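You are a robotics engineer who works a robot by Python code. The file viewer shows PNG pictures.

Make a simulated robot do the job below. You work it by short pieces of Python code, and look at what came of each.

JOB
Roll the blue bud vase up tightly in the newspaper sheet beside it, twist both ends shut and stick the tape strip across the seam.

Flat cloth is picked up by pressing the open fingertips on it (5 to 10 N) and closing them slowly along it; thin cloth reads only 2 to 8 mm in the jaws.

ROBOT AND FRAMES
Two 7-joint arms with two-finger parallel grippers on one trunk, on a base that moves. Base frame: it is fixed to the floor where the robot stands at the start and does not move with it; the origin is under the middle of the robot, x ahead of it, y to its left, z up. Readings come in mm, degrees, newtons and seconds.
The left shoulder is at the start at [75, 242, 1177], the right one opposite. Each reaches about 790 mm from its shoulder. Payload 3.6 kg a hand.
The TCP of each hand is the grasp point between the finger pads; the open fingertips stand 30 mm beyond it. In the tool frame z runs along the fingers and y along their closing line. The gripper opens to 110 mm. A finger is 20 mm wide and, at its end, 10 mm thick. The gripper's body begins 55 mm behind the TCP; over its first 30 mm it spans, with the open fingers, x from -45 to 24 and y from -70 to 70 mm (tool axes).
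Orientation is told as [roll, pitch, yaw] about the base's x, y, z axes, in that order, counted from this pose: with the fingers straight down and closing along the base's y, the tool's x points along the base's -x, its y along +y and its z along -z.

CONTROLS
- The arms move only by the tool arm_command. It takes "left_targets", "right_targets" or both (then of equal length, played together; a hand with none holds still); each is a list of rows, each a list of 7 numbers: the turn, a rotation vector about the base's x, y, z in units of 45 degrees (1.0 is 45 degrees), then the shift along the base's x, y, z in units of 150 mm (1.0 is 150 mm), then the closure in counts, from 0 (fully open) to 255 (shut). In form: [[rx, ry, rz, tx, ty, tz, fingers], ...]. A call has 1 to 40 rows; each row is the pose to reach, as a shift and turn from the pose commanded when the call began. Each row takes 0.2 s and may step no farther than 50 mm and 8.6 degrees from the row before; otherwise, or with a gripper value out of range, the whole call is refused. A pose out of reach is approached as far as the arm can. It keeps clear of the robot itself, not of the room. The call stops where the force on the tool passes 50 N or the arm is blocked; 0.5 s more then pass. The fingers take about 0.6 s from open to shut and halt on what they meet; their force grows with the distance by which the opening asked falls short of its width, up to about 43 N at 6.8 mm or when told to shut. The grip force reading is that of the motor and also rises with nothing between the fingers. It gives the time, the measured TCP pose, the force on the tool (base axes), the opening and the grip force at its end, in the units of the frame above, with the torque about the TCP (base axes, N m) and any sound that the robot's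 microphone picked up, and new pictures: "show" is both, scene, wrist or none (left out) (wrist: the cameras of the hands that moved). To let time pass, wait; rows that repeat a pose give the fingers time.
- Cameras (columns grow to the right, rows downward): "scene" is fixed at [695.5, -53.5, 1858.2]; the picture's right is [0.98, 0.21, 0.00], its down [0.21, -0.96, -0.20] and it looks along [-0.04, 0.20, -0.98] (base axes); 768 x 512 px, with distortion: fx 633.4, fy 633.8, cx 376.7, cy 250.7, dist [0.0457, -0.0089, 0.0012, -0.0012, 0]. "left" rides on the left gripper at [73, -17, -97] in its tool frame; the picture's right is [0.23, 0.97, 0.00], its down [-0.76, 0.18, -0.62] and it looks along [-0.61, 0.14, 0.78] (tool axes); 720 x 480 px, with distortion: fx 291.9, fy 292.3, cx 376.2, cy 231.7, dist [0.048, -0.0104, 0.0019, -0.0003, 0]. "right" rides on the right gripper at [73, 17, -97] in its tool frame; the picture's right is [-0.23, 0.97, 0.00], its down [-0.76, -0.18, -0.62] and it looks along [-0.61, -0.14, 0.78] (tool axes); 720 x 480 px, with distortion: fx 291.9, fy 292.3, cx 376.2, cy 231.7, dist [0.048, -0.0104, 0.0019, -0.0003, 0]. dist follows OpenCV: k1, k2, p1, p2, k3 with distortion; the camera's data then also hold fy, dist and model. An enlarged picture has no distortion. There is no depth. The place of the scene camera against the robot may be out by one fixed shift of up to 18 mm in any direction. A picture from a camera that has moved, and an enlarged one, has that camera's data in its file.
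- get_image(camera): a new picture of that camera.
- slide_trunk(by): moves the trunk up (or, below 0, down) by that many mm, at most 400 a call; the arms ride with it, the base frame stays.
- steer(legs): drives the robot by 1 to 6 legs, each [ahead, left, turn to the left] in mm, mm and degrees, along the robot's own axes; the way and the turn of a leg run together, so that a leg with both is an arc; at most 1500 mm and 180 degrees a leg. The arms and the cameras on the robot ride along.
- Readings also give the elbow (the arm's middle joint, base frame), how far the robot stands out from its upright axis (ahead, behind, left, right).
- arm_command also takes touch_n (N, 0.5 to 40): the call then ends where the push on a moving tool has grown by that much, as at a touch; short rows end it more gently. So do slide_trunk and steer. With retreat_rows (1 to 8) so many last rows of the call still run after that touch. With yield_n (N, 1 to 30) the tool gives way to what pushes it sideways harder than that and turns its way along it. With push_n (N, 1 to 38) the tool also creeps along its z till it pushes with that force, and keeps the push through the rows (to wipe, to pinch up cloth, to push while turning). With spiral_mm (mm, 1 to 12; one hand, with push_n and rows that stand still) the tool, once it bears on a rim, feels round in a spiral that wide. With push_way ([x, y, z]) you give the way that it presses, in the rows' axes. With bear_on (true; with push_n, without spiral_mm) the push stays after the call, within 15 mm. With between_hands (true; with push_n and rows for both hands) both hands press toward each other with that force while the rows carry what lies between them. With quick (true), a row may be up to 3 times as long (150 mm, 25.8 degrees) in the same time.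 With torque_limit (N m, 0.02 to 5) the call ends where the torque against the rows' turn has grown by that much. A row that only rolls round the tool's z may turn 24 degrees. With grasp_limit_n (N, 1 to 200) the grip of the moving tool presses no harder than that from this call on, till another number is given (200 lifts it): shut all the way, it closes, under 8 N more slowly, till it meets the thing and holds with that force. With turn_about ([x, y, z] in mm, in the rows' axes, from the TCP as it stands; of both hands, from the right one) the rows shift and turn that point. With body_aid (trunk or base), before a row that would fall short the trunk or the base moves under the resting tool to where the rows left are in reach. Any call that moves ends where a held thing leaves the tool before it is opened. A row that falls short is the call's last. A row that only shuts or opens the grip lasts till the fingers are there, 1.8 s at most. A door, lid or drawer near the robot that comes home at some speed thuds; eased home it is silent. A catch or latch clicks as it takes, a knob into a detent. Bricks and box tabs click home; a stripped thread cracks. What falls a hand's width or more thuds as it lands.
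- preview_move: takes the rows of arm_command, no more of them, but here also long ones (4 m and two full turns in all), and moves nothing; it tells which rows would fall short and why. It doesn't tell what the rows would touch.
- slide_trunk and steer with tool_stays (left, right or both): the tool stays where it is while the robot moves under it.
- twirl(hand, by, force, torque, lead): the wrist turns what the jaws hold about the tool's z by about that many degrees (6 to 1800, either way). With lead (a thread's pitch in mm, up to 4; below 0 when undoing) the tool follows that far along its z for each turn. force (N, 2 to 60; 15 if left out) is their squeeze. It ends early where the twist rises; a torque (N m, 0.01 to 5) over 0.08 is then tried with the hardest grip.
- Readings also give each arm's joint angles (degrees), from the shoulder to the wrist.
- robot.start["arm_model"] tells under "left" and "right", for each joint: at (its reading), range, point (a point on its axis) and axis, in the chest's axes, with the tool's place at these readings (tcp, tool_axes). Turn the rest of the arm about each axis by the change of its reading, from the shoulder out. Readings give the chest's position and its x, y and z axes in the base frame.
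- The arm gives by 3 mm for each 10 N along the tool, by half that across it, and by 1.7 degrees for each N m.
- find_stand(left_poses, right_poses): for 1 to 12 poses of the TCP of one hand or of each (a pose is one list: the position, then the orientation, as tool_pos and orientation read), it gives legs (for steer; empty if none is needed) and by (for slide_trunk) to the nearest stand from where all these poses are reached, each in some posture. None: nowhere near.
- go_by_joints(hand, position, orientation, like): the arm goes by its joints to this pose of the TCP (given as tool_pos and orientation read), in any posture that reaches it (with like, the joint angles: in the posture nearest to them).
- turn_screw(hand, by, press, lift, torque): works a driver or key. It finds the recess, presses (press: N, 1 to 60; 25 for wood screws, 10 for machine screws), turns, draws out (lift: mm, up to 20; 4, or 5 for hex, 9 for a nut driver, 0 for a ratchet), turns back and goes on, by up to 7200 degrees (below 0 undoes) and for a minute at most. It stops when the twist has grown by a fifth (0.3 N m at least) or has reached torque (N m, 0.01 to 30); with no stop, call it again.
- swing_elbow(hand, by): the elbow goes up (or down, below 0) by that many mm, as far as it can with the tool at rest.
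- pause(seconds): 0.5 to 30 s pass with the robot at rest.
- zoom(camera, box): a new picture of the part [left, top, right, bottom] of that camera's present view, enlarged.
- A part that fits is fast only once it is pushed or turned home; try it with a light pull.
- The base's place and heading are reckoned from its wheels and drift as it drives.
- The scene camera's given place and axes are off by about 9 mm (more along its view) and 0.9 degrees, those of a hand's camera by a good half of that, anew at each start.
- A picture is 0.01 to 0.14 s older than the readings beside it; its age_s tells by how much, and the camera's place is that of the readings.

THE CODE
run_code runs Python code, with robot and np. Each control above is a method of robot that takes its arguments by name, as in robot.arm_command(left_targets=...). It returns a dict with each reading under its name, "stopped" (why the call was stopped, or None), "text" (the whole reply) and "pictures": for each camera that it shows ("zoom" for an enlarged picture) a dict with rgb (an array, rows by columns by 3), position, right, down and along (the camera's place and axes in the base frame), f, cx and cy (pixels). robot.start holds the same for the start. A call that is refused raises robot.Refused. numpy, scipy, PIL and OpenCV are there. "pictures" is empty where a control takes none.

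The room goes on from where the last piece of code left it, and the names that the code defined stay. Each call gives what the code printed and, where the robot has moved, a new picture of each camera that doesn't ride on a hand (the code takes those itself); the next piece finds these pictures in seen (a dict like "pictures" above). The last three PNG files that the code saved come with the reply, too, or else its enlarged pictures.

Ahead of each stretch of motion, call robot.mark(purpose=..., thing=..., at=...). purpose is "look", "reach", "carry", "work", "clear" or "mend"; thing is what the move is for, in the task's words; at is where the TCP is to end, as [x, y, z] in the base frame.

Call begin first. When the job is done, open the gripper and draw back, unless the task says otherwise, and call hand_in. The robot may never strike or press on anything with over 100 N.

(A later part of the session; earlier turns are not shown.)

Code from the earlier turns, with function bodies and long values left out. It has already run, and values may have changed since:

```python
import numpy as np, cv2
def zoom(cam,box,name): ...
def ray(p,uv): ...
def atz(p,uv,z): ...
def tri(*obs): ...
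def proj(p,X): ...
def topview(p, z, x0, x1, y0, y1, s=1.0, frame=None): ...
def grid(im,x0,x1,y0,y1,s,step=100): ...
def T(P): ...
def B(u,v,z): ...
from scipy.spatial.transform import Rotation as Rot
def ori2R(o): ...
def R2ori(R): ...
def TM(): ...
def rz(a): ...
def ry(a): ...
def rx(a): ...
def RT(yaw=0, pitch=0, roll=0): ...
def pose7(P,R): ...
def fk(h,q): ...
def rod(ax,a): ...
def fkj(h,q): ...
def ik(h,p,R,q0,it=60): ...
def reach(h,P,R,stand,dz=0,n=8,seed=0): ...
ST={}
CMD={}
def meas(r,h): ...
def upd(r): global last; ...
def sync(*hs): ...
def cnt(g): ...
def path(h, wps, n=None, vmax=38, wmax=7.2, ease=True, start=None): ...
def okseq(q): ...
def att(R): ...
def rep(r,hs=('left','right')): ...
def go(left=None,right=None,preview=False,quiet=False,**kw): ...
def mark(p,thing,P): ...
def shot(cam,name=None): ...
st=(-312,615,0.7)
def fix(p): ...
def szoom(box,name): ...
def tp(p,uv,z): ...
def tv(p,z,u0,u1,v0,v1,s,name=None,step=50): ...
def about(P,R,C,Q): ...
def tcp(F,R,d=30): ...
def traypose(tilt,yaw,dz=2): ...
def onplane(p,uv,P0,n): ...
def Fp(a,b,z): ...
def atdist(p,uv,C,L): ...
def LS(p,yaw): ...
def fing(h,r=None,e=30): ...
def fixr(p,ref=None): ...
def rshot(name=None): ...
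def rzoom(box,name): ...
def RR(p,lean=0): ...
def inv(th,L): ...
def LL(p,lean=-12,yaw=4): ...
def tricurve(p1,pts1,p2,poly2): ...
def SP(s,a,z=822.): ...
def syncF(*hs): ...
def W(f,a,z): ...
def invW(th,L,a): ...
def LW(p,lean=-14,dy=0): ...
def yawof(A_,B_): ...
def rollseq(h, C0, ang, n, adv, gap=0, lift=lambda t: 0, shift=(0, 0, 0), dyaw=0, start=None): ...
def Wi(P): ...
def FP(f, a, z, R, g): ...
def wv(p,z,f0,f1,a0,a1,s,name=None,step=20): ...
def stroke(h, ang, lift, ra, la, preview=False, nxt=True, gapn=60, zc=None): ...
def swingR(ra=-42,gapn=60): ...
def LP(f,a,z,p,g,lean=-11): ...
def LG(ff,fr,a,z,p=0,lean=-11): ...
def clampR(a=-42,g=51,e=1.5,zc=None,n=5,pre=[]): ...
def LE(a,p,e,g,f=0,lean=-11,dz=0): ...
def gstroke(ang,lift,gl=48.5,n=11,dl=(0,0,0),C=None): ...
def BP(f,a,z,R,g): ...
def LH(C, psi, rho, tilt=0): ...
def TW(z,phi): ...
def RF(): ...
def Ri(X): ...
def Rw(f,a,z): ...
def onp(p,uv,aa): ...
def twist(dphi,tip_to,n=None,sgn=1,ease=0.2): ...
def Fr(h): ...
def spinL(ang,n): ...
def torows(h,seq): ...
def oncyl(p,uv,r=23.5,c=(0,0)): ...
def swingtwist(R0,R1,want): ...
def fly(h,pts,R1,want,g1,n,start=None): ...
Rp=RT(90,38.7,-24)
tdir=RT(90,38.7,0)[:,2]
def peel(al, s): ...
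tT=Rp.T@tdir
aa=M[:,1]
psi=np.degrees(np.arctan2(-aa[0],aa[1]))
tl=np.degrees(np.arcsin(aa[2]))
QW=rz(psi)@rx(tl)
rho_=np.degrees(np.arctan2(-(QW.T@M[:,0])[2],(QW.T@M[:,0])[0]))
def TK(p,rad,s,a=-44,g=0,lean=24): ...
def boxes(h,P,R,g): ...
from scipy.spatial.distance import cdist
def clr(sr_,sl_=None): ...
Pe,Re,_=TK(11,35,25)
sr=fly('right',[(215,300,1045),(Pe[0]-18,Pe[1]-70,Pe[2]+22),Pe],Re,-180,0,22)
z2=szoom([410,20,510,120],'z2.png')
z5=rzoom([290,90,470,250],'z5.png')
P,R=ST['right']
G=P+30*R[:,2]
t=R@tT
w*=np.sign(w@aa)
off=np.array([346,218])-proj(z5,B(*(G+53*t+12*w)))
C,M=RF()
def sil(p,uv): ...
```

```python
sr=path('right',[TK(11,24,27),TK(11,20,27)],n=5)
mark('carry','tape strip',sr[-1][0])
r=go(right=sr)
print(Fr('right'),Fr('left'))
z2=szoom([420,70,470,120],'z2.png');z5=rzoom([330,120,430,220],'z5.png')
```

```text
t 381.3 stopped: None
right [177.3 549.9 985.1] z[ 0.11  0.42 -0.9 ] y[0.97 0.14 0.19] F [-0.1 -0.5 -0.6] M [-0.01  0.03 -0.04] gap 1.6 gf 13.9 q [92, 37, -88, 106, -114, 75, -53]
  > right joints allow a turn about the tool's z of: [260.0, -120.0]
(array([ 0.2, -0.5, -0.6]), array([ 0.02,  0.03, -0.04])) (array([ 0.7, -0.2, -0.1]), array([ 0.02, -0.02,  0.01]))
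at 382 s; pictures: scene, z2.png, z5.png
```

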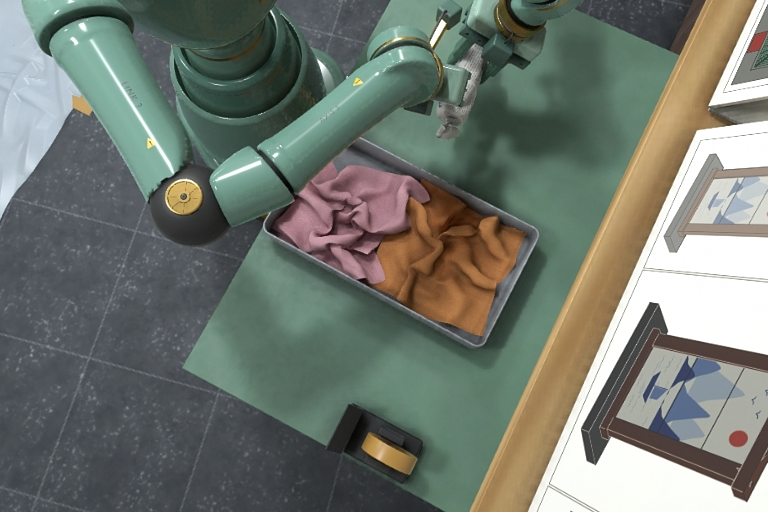

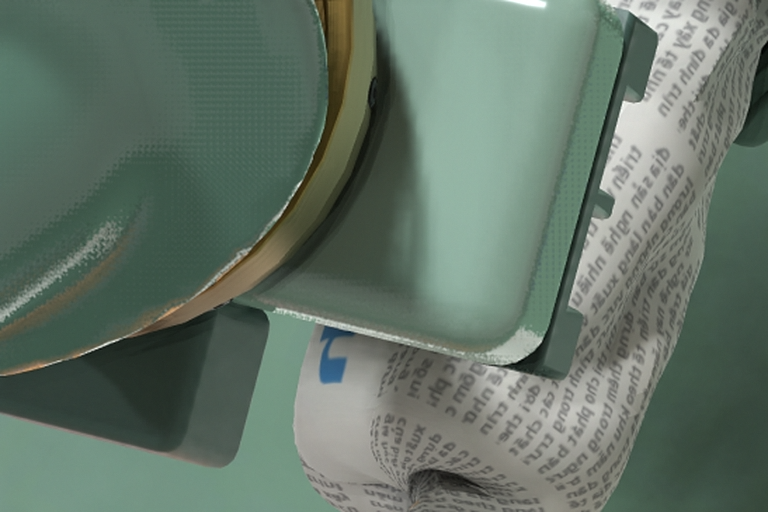

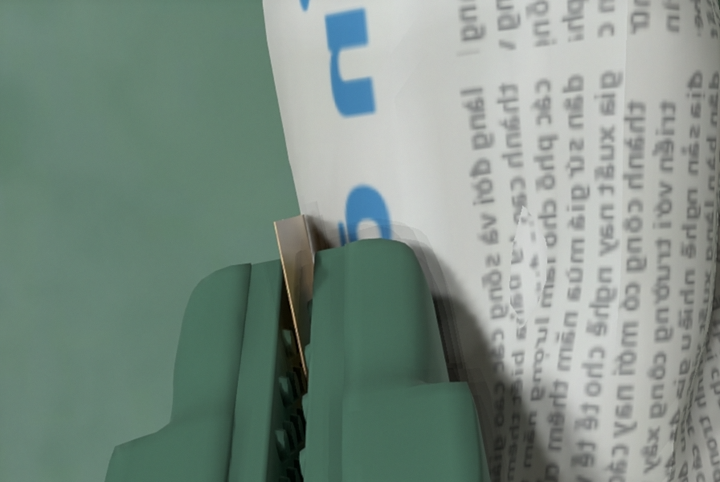

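```python
sr=path('right',[TK(11,26,26.5)],n=3)
mark('work','tape strip',sr[-1][0])
r=go(right=sr)
z5=rzoom([330,120,430,220],'z5.png');z2=szoom([420,70,470,120],'z2.png')
```

```text
t 383.4 stopped: None
right [172.  548.2 983.6] z[ 0.11  0.42 -0.9 ] y[0.97 0.14 0.19] F [-0.1 -0.1  0.4] M [ 0.02  0.01 -0.01] gap 1.6 gf 14.0 q [92, 38, -88, 108, -114, 75, -52]
  > right joints allow a turn about the tool's z of: [250.0, -120.0]
at 383 s; pictures: scene, z5.png, z2.png
```

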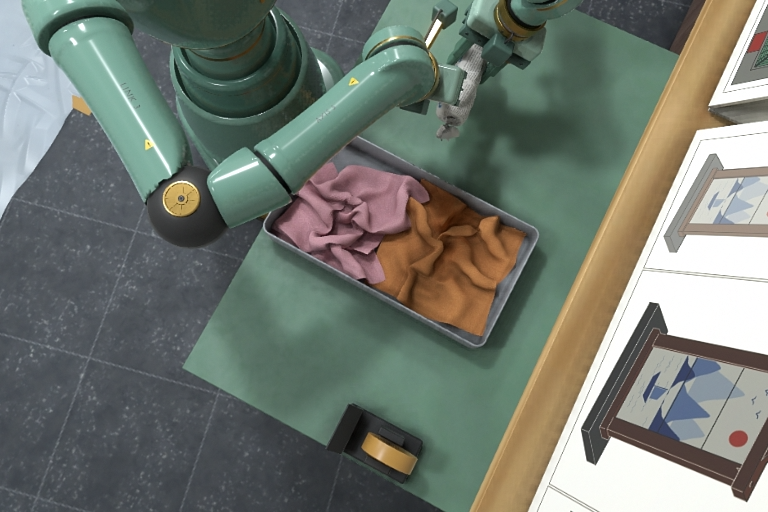

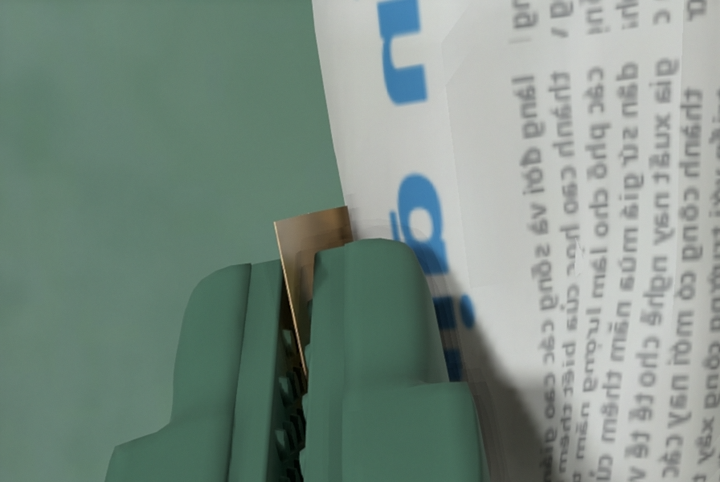

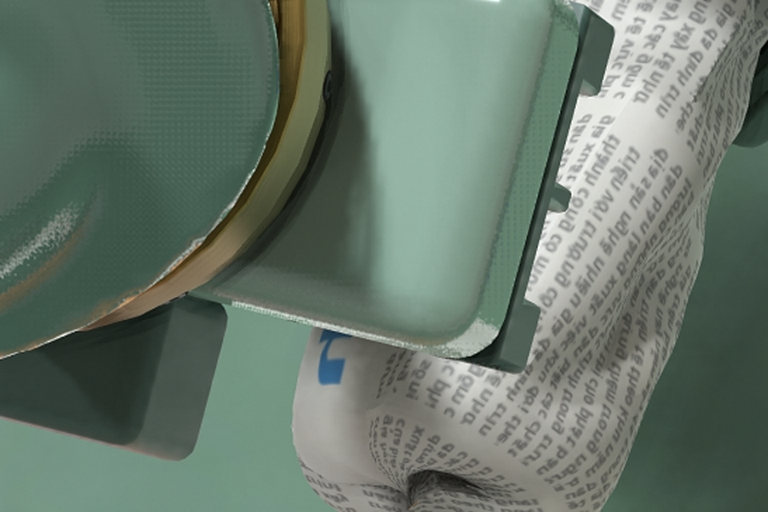

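```python
z5=rzoom([355,145,405,195],'z5.png');pl=shot('left','l.png');z1=zoom('left',[270,200,430,320],'z1.png')
```

```text
at 383 s; pictures: z5.png, l.png, z1.png
```

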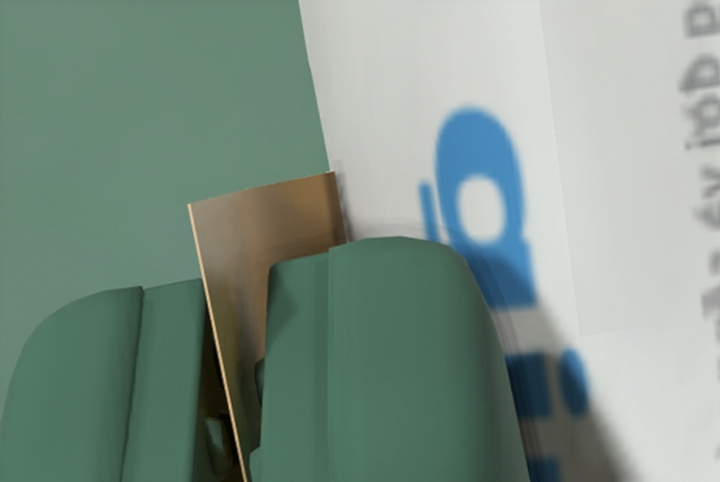

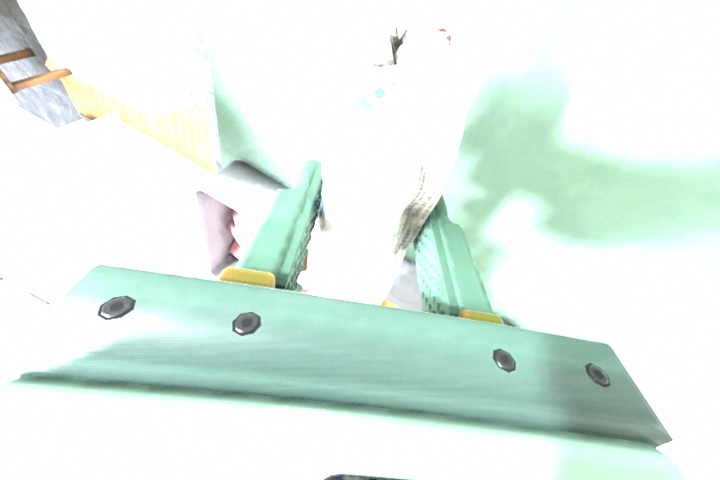

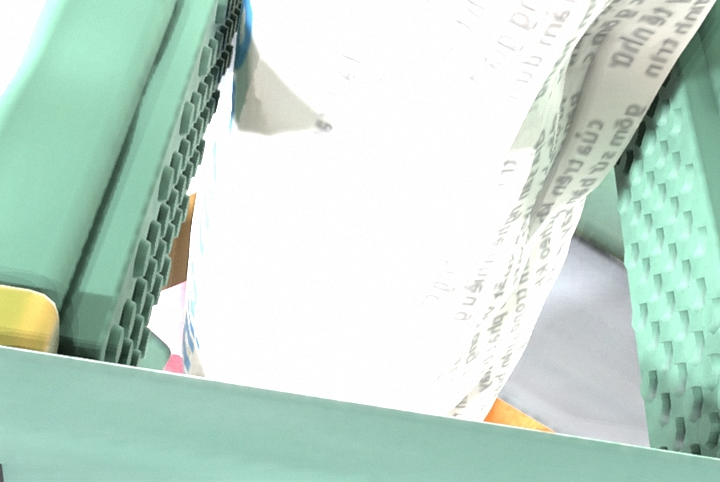

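```python
def boxes(h,P,R,g):
    sg=1 if h=='right' else -1
    bs=[((-10,10),(g/2,g/2+16),(-55,30)),((-10,10),(-g/2-16,-g/2),(-55,30)),((-45,24),(-70,70),(-85,-55)),((-30,30),(-64,64),(-115,-70))]
    out=[np.array([[x,y,z] for x in np.linspace(*b[0],5) for y in np.linspace(*b[1],11) for z in np.linspace(*b[2],8)]) for b in bs]
    out.append(np.array([[r_*np.cos(t),r_*np.sin(t),z] for t in np.linspace(0,2*np.pi,25) for z,r_ in [(-115,38),(-128,38),(-140,38),(-155,40),(-170,45),(-185,48),(-200,48)]]))
    u=np.random.RandomState(0).randn(200,3);out.append(np.array([82,sg*19,-109])+24*u/np.linalg.norm(u,axis=1)[:,None])
    return [P+o@R.T for o in out]
C0,M0=RF();aa=M0[:,1];PL0,RL0=CMD['left']
Cc=C0+M0@[1.0,0,1.5]      # axis at the tape, from the silhouettes
def LS(rho): return (*about(PL0,RL0,Cc,Rot.from_rotvec(aa*np.radians(rho-rho_)).as_matrix()),0)
def RC(p,e,g,lean,a=-43.5):
    R=QW@RT(-90,p,lean);return (tcp(Cc+a*aa+e*R[:,2],R),R,g)
for lean in (24,30,35):
    print(lean,[(p,rho,float(clr(RC(p,14,45,lean),LS(rho))[0])) for p,rho in [(32,52),(11,35),(0,22),(-6,15),(-15,5),(-35,-18)]])
for lean in (24,30):
    for p in (35,-35): print(lean,p,[x[:2] for x in reach('right',*RC(p,14,45,lean)[:2],st,n=6) if x[1][5]>0][:1])
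for rho in (55,-20): print(rho,[x[:2] for x in reach('left',*LS(rho)[:2],st,n=6) if x[1][5]<0][:1])
```

```text
24 [(32, 52, 38.0), (11, 35, 5.7), (0, 22, 3.9), (-6, 15, 10.2), (-15, 5, 4.6), (-35, -18, 38.3)]
30 [(32, 52, 38.6), (11, 35, 15.5), (0, 22, 18.4), (-6, 15, 22.2), (-15, 5, 11.8), (-35, -18, 38.5)]
35 [(32, 52, 38.4), (11, 35, 25.7), (0, 22, 31.1), (-6, 15, 31.3), (-15, 5, 22.1), (-35, -18, 38.3)]
24 35 [(20, [88, 41, -94, 116, -144, 58, -33])]
24 -35 [(33, [94, 10, -101, 44, -89, 120, -97])]
30 35 [(26, [83, 44, -89, 115, -138, 52, -40])]
30 -35 [(36, [92, 13, -97, 48, -85, 115, -94])]
55 [(12, [84, -6, -62, 29, 152, -147, 18])]
-20 [(32, [85, 19, -90, 112, 72, -102, 40])]
at 383 s; pictures: none, as the robot has not moved
```

```python
C,M=C0,M0
sr=[TK(11,24.5,27.5,g=0),TK(11,24,28,g=6),TK(11,24,29,g=9),TK(11,24,36,g=10),TK(11,23.5,45,g=12),TK(11,22,53,g=16)]
mark('clear','tape strip',sr[-1][0])
r=go(right=sr)
z5=rzoom([310,80,450,220],'z5.png');z2=szoom([410,40,490,120],'z2.png');z1=zoom('left',[250,200,410,320],'z1.png')
```

```text
t 385.1 stopped: None
right [ 168.9  549.3 1010.4] z[ 0.11  0.42 -0.9 ] y[0.97 0.14 0.18] F [ 0.  -0.1 -0.3] M [ 0.01 -0.04  0.01] gap 15.7 gf 0.0 q [95, 38, -87, 108, -112, 78, -52]
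  > right joints allow a turn about the tool's z of: [250.0, -120.0]
at 385 s; pictures: scene, z5.png, z2.png, z1.png
```

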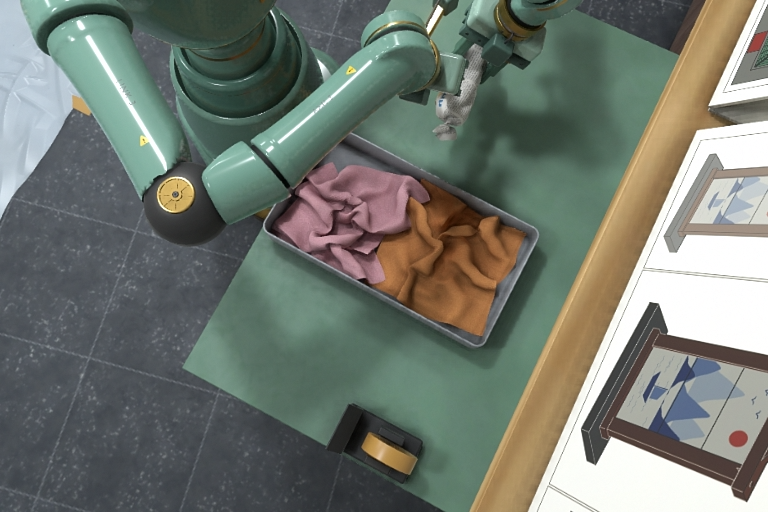

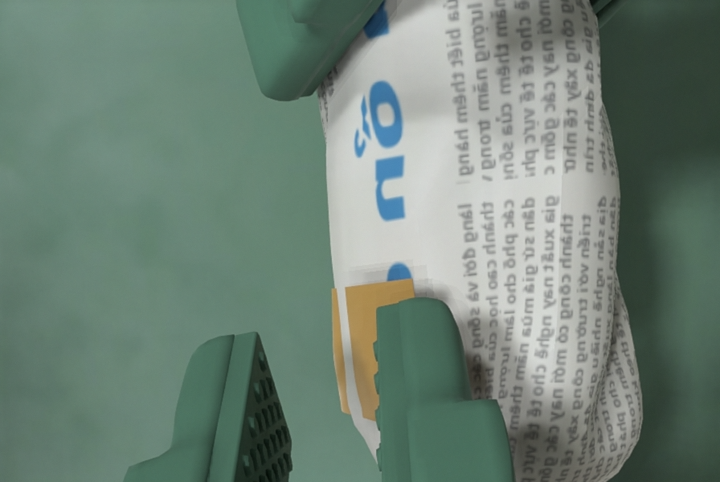

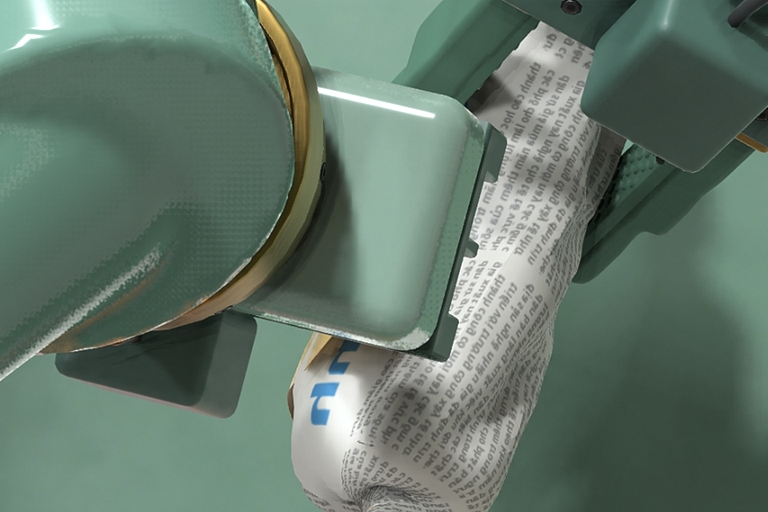

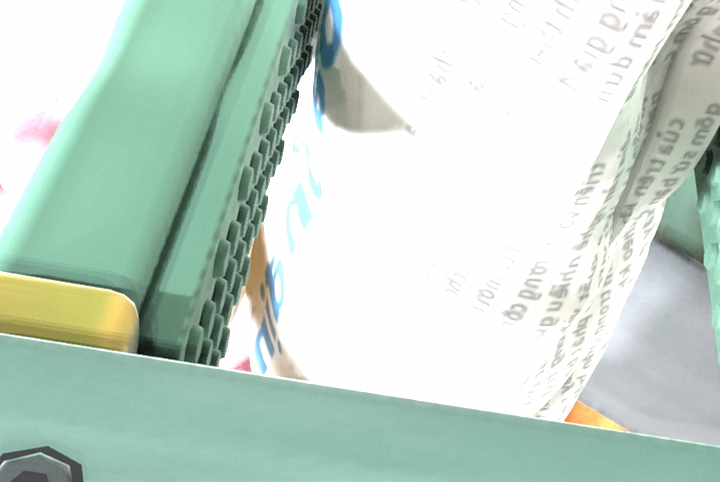

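```python
def RC(p,e,g,lean=30,a=-43.5,y=0):
    R=QW@RT(-90,p,lean);return (tcp(Cc+a*aa+e*R[:,2]+y*R[:,1],R),R,g)
sr=path('right',[RC(14,-60,62,29,a=-36,y=-3)],n=5)
print([Ri(p+30*R_[:,2]).tolist() for p,R_,_ in sr])
mark('reach','tape strip',sr[-1][0])
if 'every row' in go(right=sr,preview=True)['text']: r=go(right=sr)
z5=rzoom([300,70,440,230],'z5.png');z2=szoom([420,70,475,125],'z2.png');z1=zoom('left',[250,200,410,320],'z1.png')
```

```text
[[-51.5, -47.8, 23.5], [-48.6, -52.3, 26.2], [-45.6, -57.4, 29.2], [-42.8, -61.9, 32.0], [-40.7, -65.4, 34.1]]
preview: every row is in reach
t 386.4 stopped: None
right [ 189.   527.7 1011.9] z[ 0.14  0.51 -0.85] y[0.96 0.14 0.24] F [-0.2  0.5 -0.2] M [-0.01  0.01 -0.01] gap 61.4 gf 0.0 q [92, 43, -84, 107, -108, 73, -60]
  > right joints allow a turn about the tool's z of: [260.0, -110.0]
at 386 s; pictures: scene, z5.png, z2.png, z1.png
```

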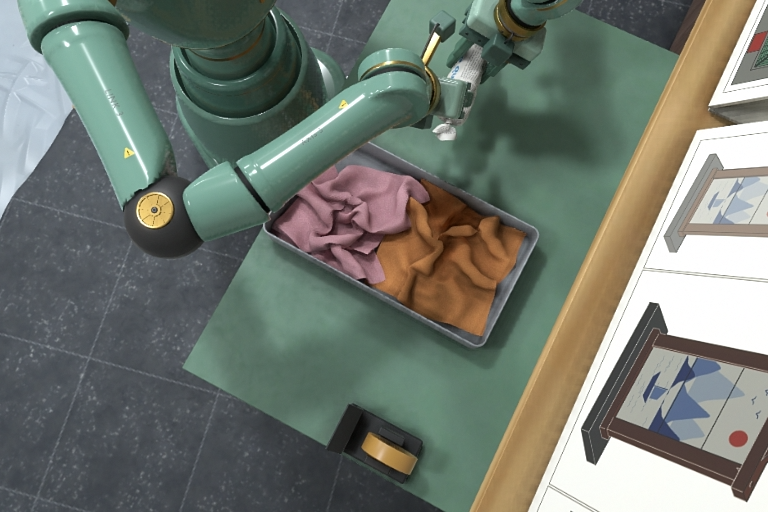

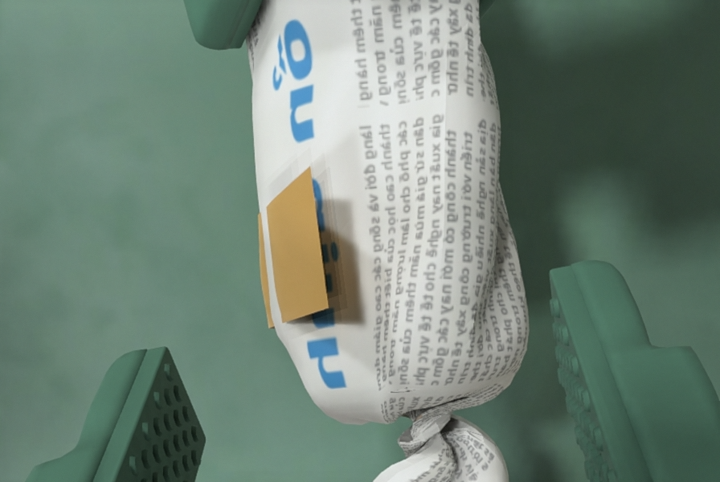

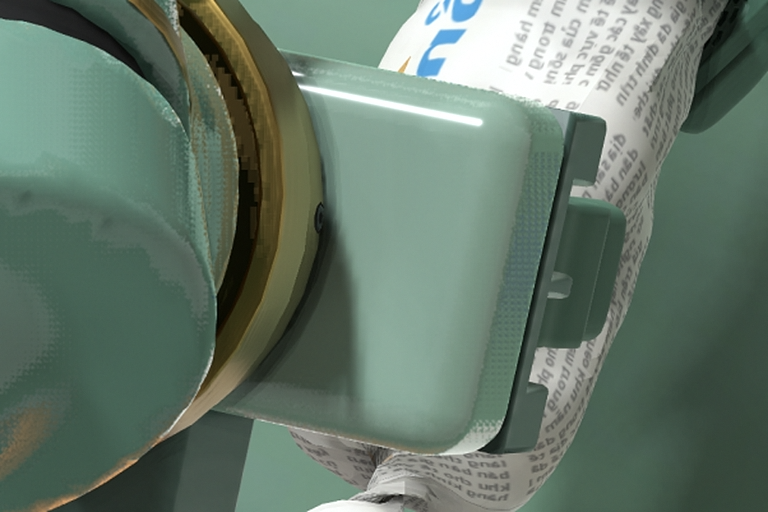

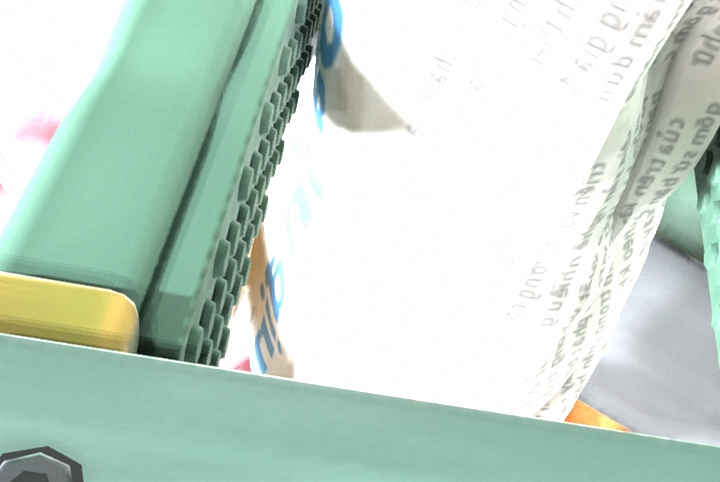

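```python
def onp2(p,uv,a_,off=(0,0)):
    C,M=RF();o,d=ray(p,np.array(uv,float)-off);o=M.T@(T(o)-C);d=M.T@(TM().T@d)
    X=o+d*(a_-o[1])/d[1];return X.round(1).tolist(),round(float(np.hypot(X[0],X[2])),1),round(float(np.degrees(np.arctan2(-X[0],-X[2]))))
print('cam',Ri(T(z5['position'])))
o=(3,16)
for nm,uv,a_ in [('top+',(311,167),-31.5),('top-',(329,311),-55.5),('stripe+',(267,205),-31.5),('stripe-',(283,322),-55.5),('low+',(258,214),-31.5),('low-',(268,327),-55.5)]:
    print(nm,[onp2(z5,uv,a_+d,o) for d in (-3,0,3)], oncyl(z5,np.array(uv,float)-o,23))
z6=rzoom([330,115,385,185],'z6.png')
```

```text
cam [-138.3  -66.3  147.2]
top+ [([-45.8, -34.5, 37.6], 59.3, 129), ([-37.0, -31.5, 27.3], 46.0, 126), ([-28.3, -28.5, 16.9], 33.0, 121)] ([-21.3, -26.1, 8.7], 112)
top- [([-67.2, -58.5, 61.0], 90.8, 132), ([-39.7, -55.5, 27.7], 48.4, 125), ([-12.2, -52.5, -5.6], 13.4, 66)] ([-22.1, -53.6, 6.4], 106)
stripe+ [([-38.4, -34.5, 14.8], 41.1, 111), ([-28.9, -31.5, 2.4], 29.0, 95), ([-19.5, -28.5, -10.1], 22.0, 62)] ([-21.9, -29.3, -6.9], 73)
stripe- [([-69.6, -58.5, 54.6], 88.4, 128), ([-43.1, -55.5, 18.8], 47.0, 114), ([-16.5, -52.5, -17.0], 23.7, 44)] None
low+ [([-35.9, -34.5, 8.3], 36.8, 103), ([-26.2, -31.5, -4.8], 26.6, 80), ([-16.5, -28.5, -17.9], 24.4, 43)] None
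low- [([-68.9, -58.5, 50.2], 85.2, 126), ([-42.1, -55.5, 12.7], 43.9, 107), ([-15.3, -52.5, -24.8], 29.1, 32)] None
at 386 s; pictures: z6.png
```

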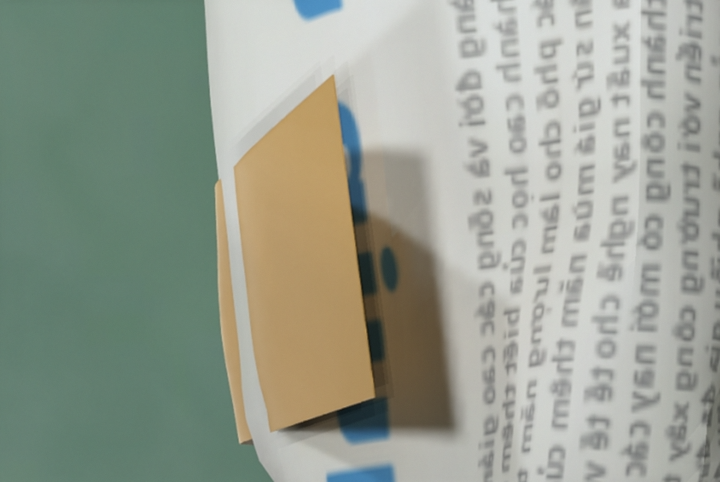

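```python
for lean,e in ((30,24),(33,24),(36,24)):
    print(lean,e,[(90-p-rho,float(clr(RC(p,e,45,lean),LS(rho))[0])) for p,rho in [(36,53),(25,44),(14,35),(7,28),(0,22),(-6,15),(-11,10),(-15,5),(-25,-6),(-35,-18)]])
LN=34
sr=path('right',[RC(14,-20,62,32,y=-2),RC(14,24,56,LN,y=-1)],n=8)
sr+=[RC(14,24,48,LN),RC(14,24,48,LN)[:2]+(0,),RC(14,24,48,LN)[:2]+(0,)]
print([float(clr(x)[0]) for x in sr])
pv=go(right=sr,preview=True)
```

```text
30 24 [(1, 32.8), (21, 14.8), (41, 6.8), (55, 13.5), (68, 12.2), (81, 13.2), (91, 6.7), (100, 2.8), (121, 24.3), (143, 32.4)]
33 24 [(1, 32.1), (21, 19.3), (41, 12.4), (55, 19.0), (68, 19.2), (81, 18.0), (91, 13.1), (100, 8.8), (121, 28.2), (143, 31.8)]
36 24 [(1, 31.5), (21, 24.0), (41, 18.3), (55, 24.3), (68, 26.1), (81, 23.7), (91, 19.5), (100, 15.7), (121, 28.9), (143, 31.1)]
[42.9, 43.6, 46.0, 44.8, 35.0, 25.8, 18.4, 13.9, 14.4, 14.4, 14.4]
preview: every row is in reach
at 386 s; pictures: scene
```

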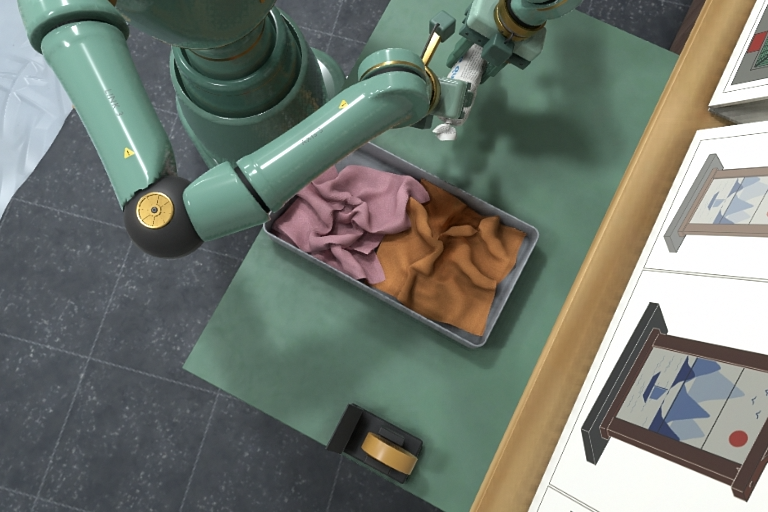

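```python
LN=31.5;E=19
sr=path('right',[RC(14,-20,62,31,y=-2),RC(14,E,55,LN,y=-1)],n=8)
sr+=[RC(14,E,48,LN),RC(14,E,48,LN)[:2]+(0,),RC(14,E,48,LN)[:2]+(0,)]
mark('work','tape strip',sr[-1][0])
if 'every row' in go(right=sr,preview=True)['text']: r=go(right=sr,grasp_limit_n=6)
print(Fr('right'),Fr('left'))
pr=rshot('r.png');z2=szoom([410,40,500,140],'z2.png')
```

```text
preview: every row is in reach
t 390.2 stopped: None
right [205.1 561.1 945.1] z[ 0.12  0.54 -0.83] y[0.96 0.15 0.23] F [-2.8 -0.3  0. ] M [ 0.   -0.01  0.04] gap 45.2 gf 5.4 q [84, 36, -86, 98, -110, 65, -60]
  > right joints allow a turn about the tool's z of: [260.0, -110.0]
(array([-2.3,  0.1, -1.6]), array([-0.02, -0.01,  0.03])) (array([3.5, 0.2, 0.5]), array([-0.04, -0.05,  0.1 ]))
at 390 s; pictures: scene, r.png, z2.png
```

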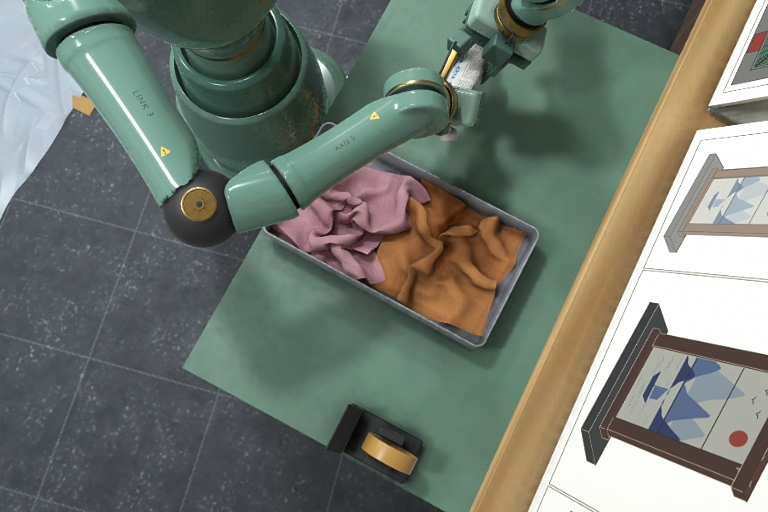

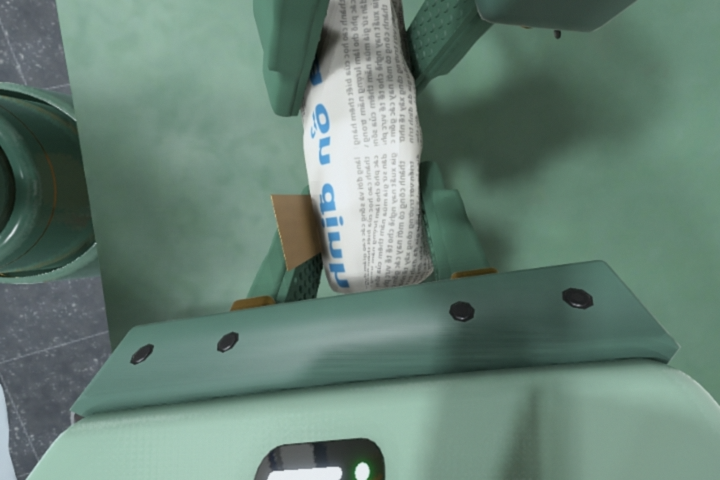

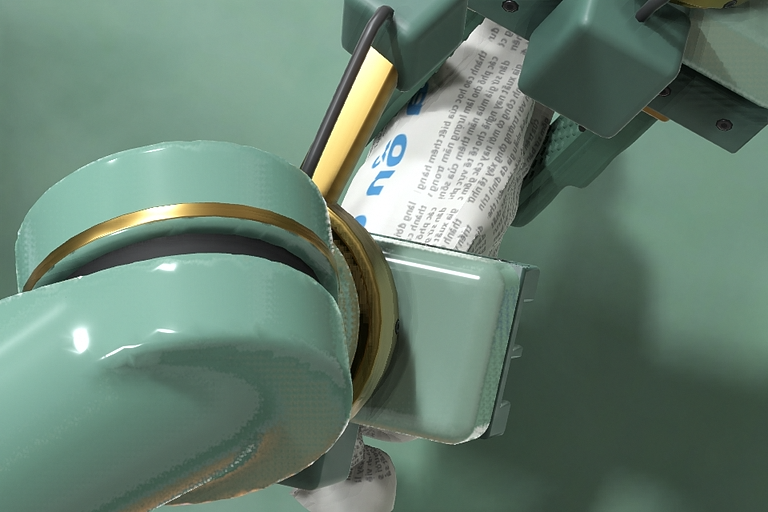

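```python
Cc=Cc-1.0*CMD['right'][1][:,1]*0
def sweep(p0,p1,r0,r1,n,y=-0.8,g=0):
    sl=[];sr=[]
    for k in range(1,n+1):
        t=k/n;t=0.7*t+0.3*(0.5-0.5*np.cos(np.pi*t))
        sl.append(LS(r0+(r1-r0)*t));sr.append(RC(p0+(p1-p0)*t,E,45,LN,y=y)[:2]+(g,))
    return sl,sr
sl,sr=sweep(14,40,rho_,52,6)
mark('work','tape strip',sr[-1][0])
if 'every row' in go(left=sl,right=sr,preview=True)['text']: r=go(left=sl,right=sr)
print(Fr('right'),Fr('left'))
pr=rshot('r.png');z2=szoom([410,40,500,140],'z2.png')
```

```text
preview: every row is in reach
t 391.9 stopped: None
left [210.  630.5 949.3] z[-0.55 -0.28 -0.79] y[ 0.79  0.11 -0.6 ] F [ 1.8  0.9 -2.2] M [ 0.1  -0.23  0.01] gap 44.7 gf 16.9 q [89, -2, -90, 33, 163, -126, 2]
right [200.5 560.1 942.7] z[ 0.46  0.59 -0.66] y[0.76 0.12 0.64] F [-1.2 -0.6 -0.2] M [-0.06  0.21  0.01] gap 45.5 gf 5.6 q [77, 43, -87, 114, -144, 48, -40]
  > left joints allow a turn about the tool's z of: [200.0, -170.0]
  > right joints allow a turn about the tool's z of: [260.0, -190.0]
(array([-0.6, -0.4, -1.1]), array([-0.02,  0.22, -0.01])) (array([2.9, 0.6, 0.2]), array([ 0.04, -0.24,  0.06]))
at 392 s; pictures: scene, r.png, z2.png
```

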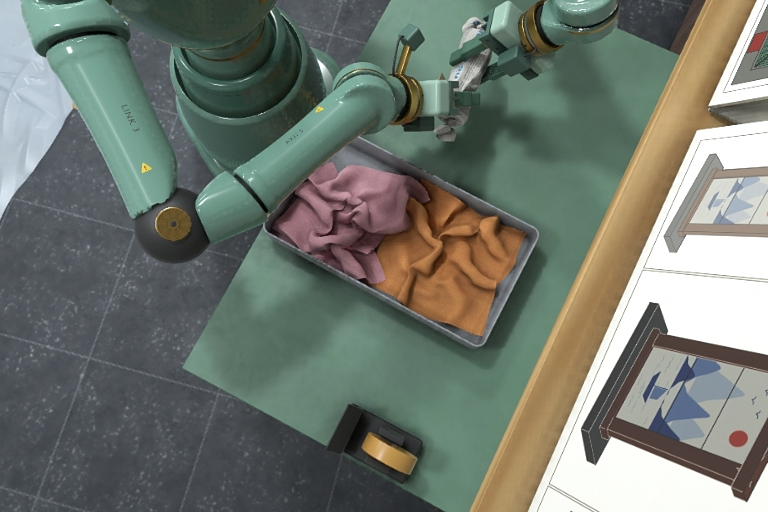

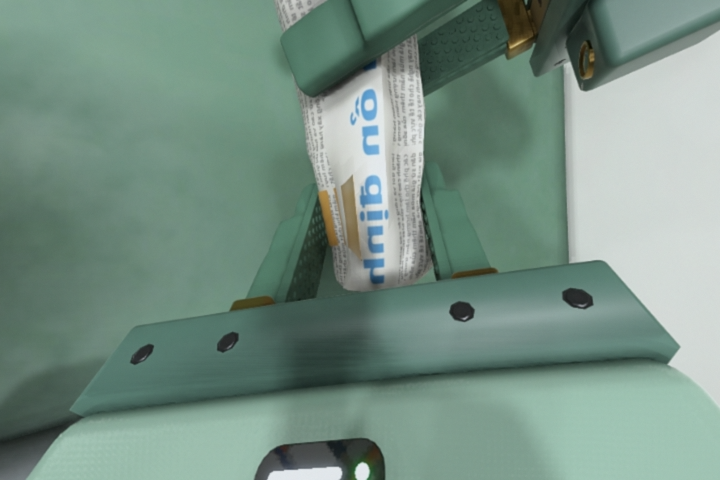

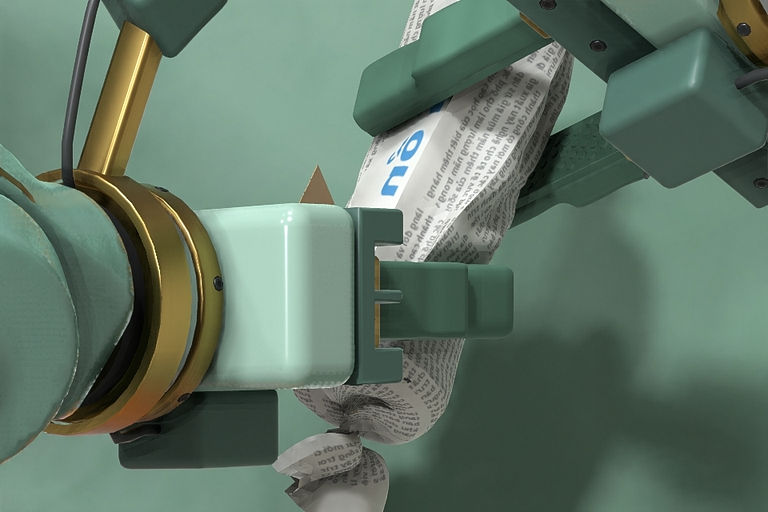

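```python
z5=rzoom([295,150,395,270],'z5.png')
for uv in [(300,180),(330,230),(345,390)]: pass
print('cam',Ri(T(z5['position'])))
```

```text
cam [-131.7  -41.1   15.4]
at 392 s; pictures: z5.png
```

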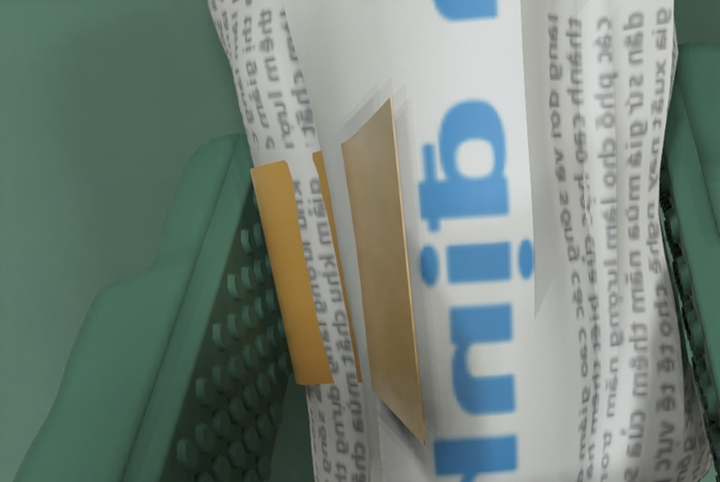

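```python
sl=[(*CMD['left'],0)];sr=[(*CMD['right'],52)]
a_,b_=sweep(40,9,52,34,6,g=53);sl+=a_;sr+=b_
sr[-1]=sr[-1][:2]+(49,)
sl+=[sl[-1]]*2;sr+=[sr[-1][:2]+(0,)]*2
a_,b_=sweep(9,-14,34,8,5);sl+=a_;sr+=b_
print([float(clr(b,a)[0]) for a,b in zip(sl,sr)])
mark('work','tape strip',sr[-1][0])
if 'every row' in go(left=sl,right=sr,preview=True)['text']: r=go(left=sl,right=sr)
print(Fr('right'),Fr('left'))
pr=rshot('r.png');z2=szoom([410,40,500,140],'z2.png')
```

```text
[36.1, 35.5, 31.6, 19.9, 10.2, 10.9, 14.8, 14.8, 14.8, 20.2, 19.0, 20.8, 16.8, 11.1]
preview: every row is in reach
t 396.0 stopped: None
left [194.7 628.7 953.8] z[ 0.14 -0.19 -0.97] y[0.98 0.14 0.11] F [-2.3  0.6 -0.5] M [ 0.04  0.18 -0.12] gap 44.9 gf 18.7 q [92, 19, -90, 93, 106, -90, 18]
right [208.8 561.5 944. ] z[-0.28  0.49 -0.83] y[ 0.96  0.13 -0.25] F [ 2.  -0.4  1.1] M [-0.01 -0.14 -0.07] gap 44.8 gf 4.5 q [89, 25, -90, 74, -90, 88, -77]
  > left joints allow a turn about the tool's z of: [190.0, -160.0]
  > right joints allow a turn about the tool's z of: [250.0, -90.0]
(array([ 1.7, -0.7,  1.4]), array([-0.01, -0.13, -0.07])) (array([-2.1,  0.9, -0.8]), array([ 0.08,  0.17, -0.11]))
at 396 s; pictures: scene, r.png, z2.png
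```

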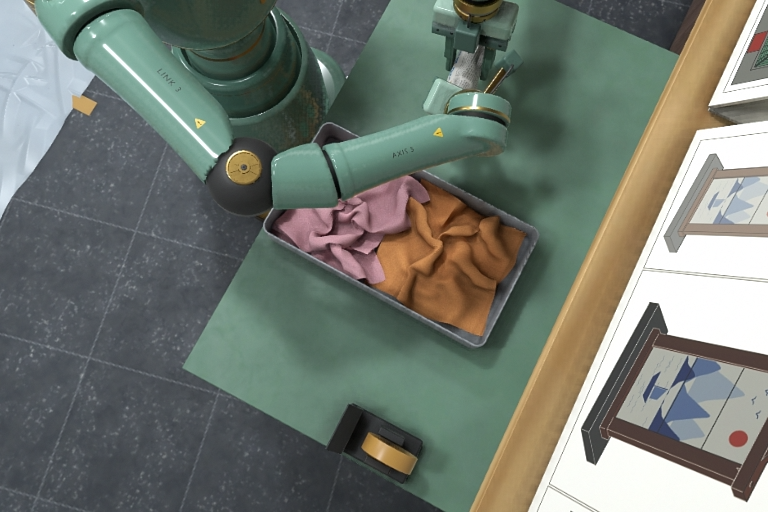

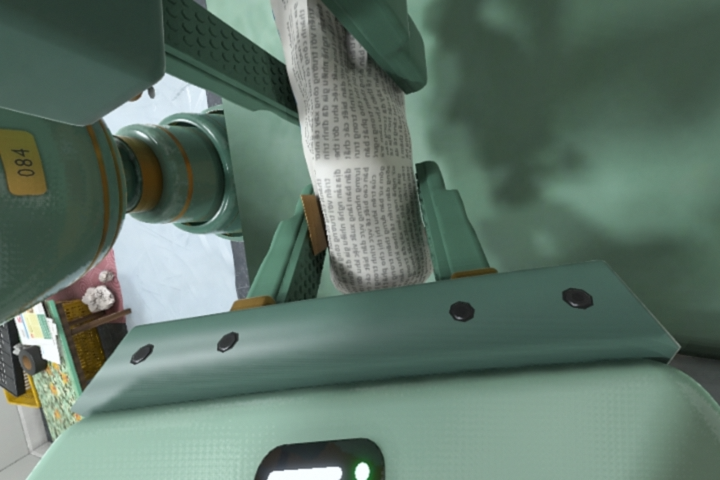

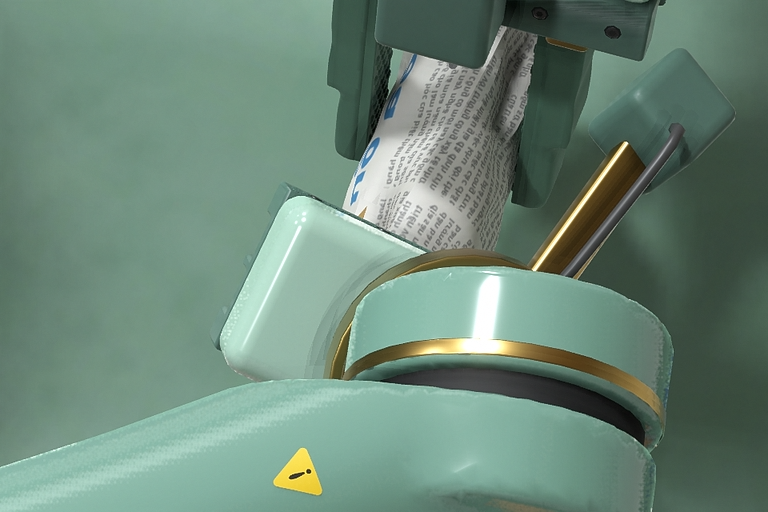

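```python
sl,sr=sweep(-14,-36,8,-20,6)
sl+=[sl[-1]];sr+=[sr[-1]]
mark('work','tape strip',sr[-1][0])
if 'every row' in go(left=sl,right=sr,preview=True)['text']: r=go(left=sl,right=sr)
print(Fr('right'),Fr('left'))
pr=rshot('r.png');z5=rzoom([280,150,380,270],'z5.png')
```

```text
preview: every row is in reach
t 397.8 stopped: None
left [185.2 626.7 951.1] z[ 0.58 -0.13 -0.81] y[0.82 0.12 0.56] F [-1.1 -1.1 -0.4] M [-0.06  0.2  -0.01] gap 44.5 gf 17.9 q [90, 20, -96, 111, 71, -94, 40]
right [212.8 561.9 943.2] z[-0.57  0.44 -0.69] y[ 0.8   0.11 -0.59] F [ 2.1  0.9 -0.1] M [-0.02 -0.21 -0.14] gap 45.5 gf 7.0 q [90, 11, -97, 43, -84, 116, -96]
  > left joints allow a turn about the tool's z of: [240.0, -180.0]
  > right joints allow a turn about the tool's z of: [270.0, -70.0]
(array([ 2. ,  0.6, -0.8]), array([-0.09, -0.2 , -0.12])) (array([-1.4, -1. ,  0. ]), array([-0.04,  0.21,  0.01]))
at 398 s; pictures: scene, r.png, z5.png
```

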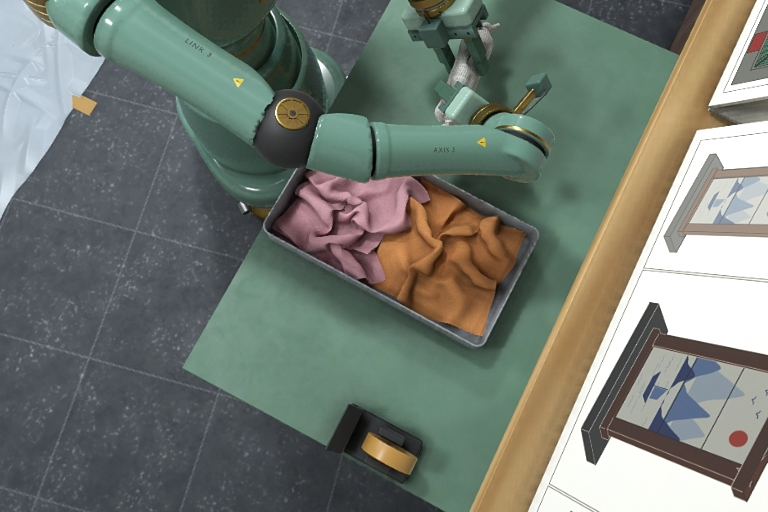

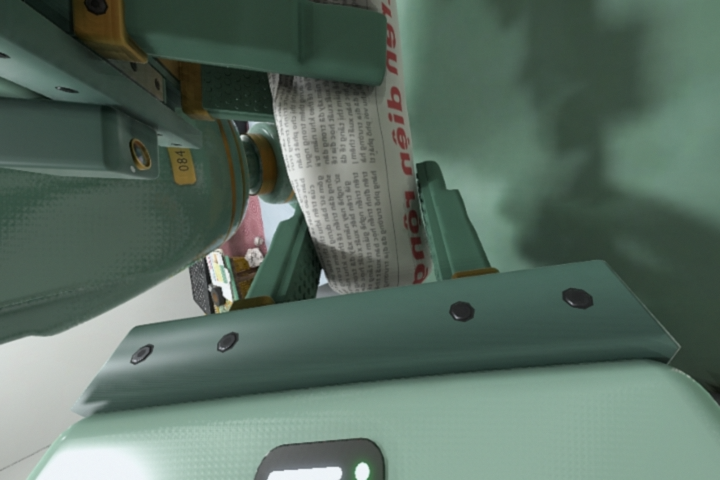

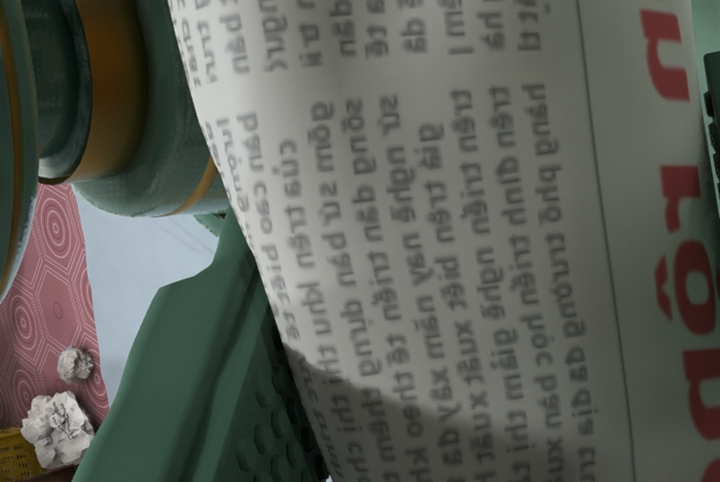

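```python
Rk=rz(8)@RT(-90,35,22)
Pk=np.array([95,520,965.])
sr=[(*CMD['right'],54),RC(-35,E-6,62,LN)]
sr+=path('right',[RC(-30,-35,70,LN,a=-46),((170,515,1000),rz(8)@RT(-90,0,28),70),(Pk,Rk,70)],start=sr[-1],n=16)
C4=np.array([200,635,862.])
sl=[(*CMD['left'],0)]*6+path('left',[(*LH((200,618,915),8,0,0),0),(*LH(C4,8,20,0),0)],n=12)
print(okseq([(*CMD['left'],0)]+sl),okseq([(*CMD['right'],0)]+sr),[float(clr(b,a)[0]) for a,b in zip(sl,sr)])
mark('carry','blue bud vase',sl[-1][0])
if 'every row' in go(left=sl,right=sr,preview=True)['text']: r=go(left=sl,right=sr)
pr=rshot('r.png');z2=szoom([400,0,530,140],'z2.png')
```

```text
True True [35.7, 40.3, 42.1, 45.7, 49.5, 52.0, 53.8, 55.1, 56.4, 57.1, 57.3, 56.8, 58.9, 60.1, 62.0, 63.8, 65.1, 67.4]
preview: every row is in reach
t 402.1 stopped: None
left [198.5 650.9 880. ] z[-0.05 -0.21 -0.98] y[ 0.99  0.14 -0.08] F [ 0.5 -0.6 -1.8] M [ 0.05 -0.01  0.02] gap 44.6 gf 18.0 q [83, 18, -89, 80, 111, -89, 5]
right [ 95.  520.4 967.8] z[ 0.47  0.45 -0.76] y[0.81 0.11 0.57] F [-0.3 -0.1  0.7] M [-0.04 -0.01 -0.01] gap 69.8 gf 0.1 q [88, 51, -97, 140, -158, 70, -24]
  > left joints allow a turn about the tool's z of: [180.0, -200.0]
  > right joints allow a turn about the tool's z of: [220.0, -190.0]
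at 402 s; pictures: scene, r.png, z2.png
```

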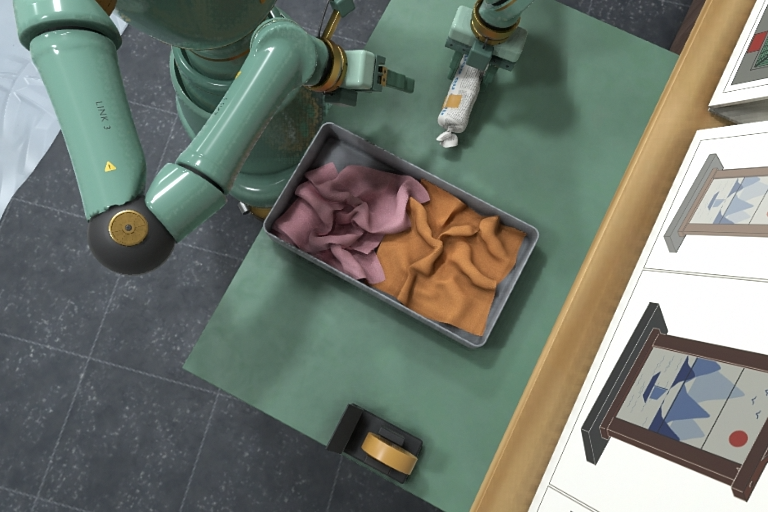

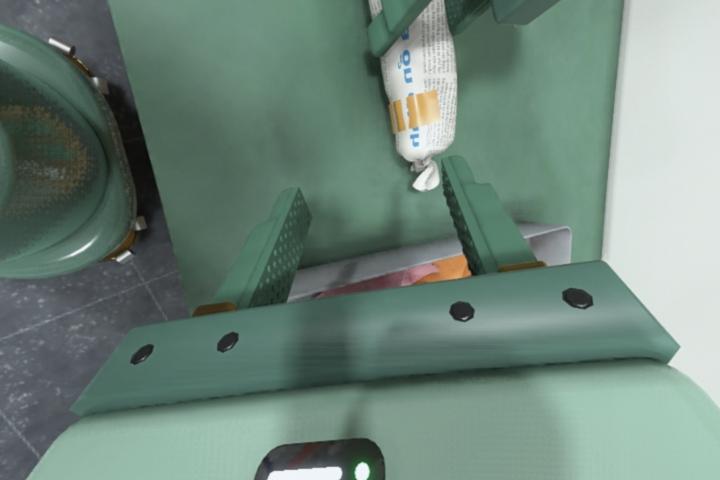

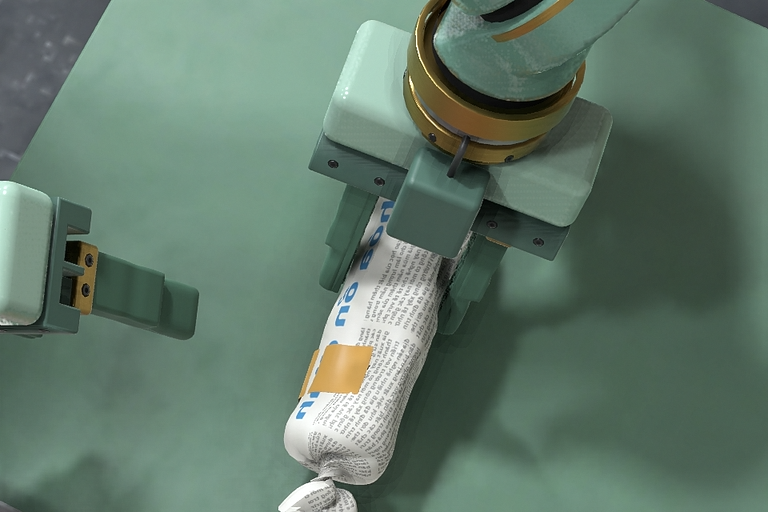

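```python
z5=rzoom([360,50,480,200],'z5.png');z4=szoom([430,75,490,150],'z4.png');pl=shot('left','l.png')
```

```text
at 402 s; pictures: z5.png, z4.png, l.png
```

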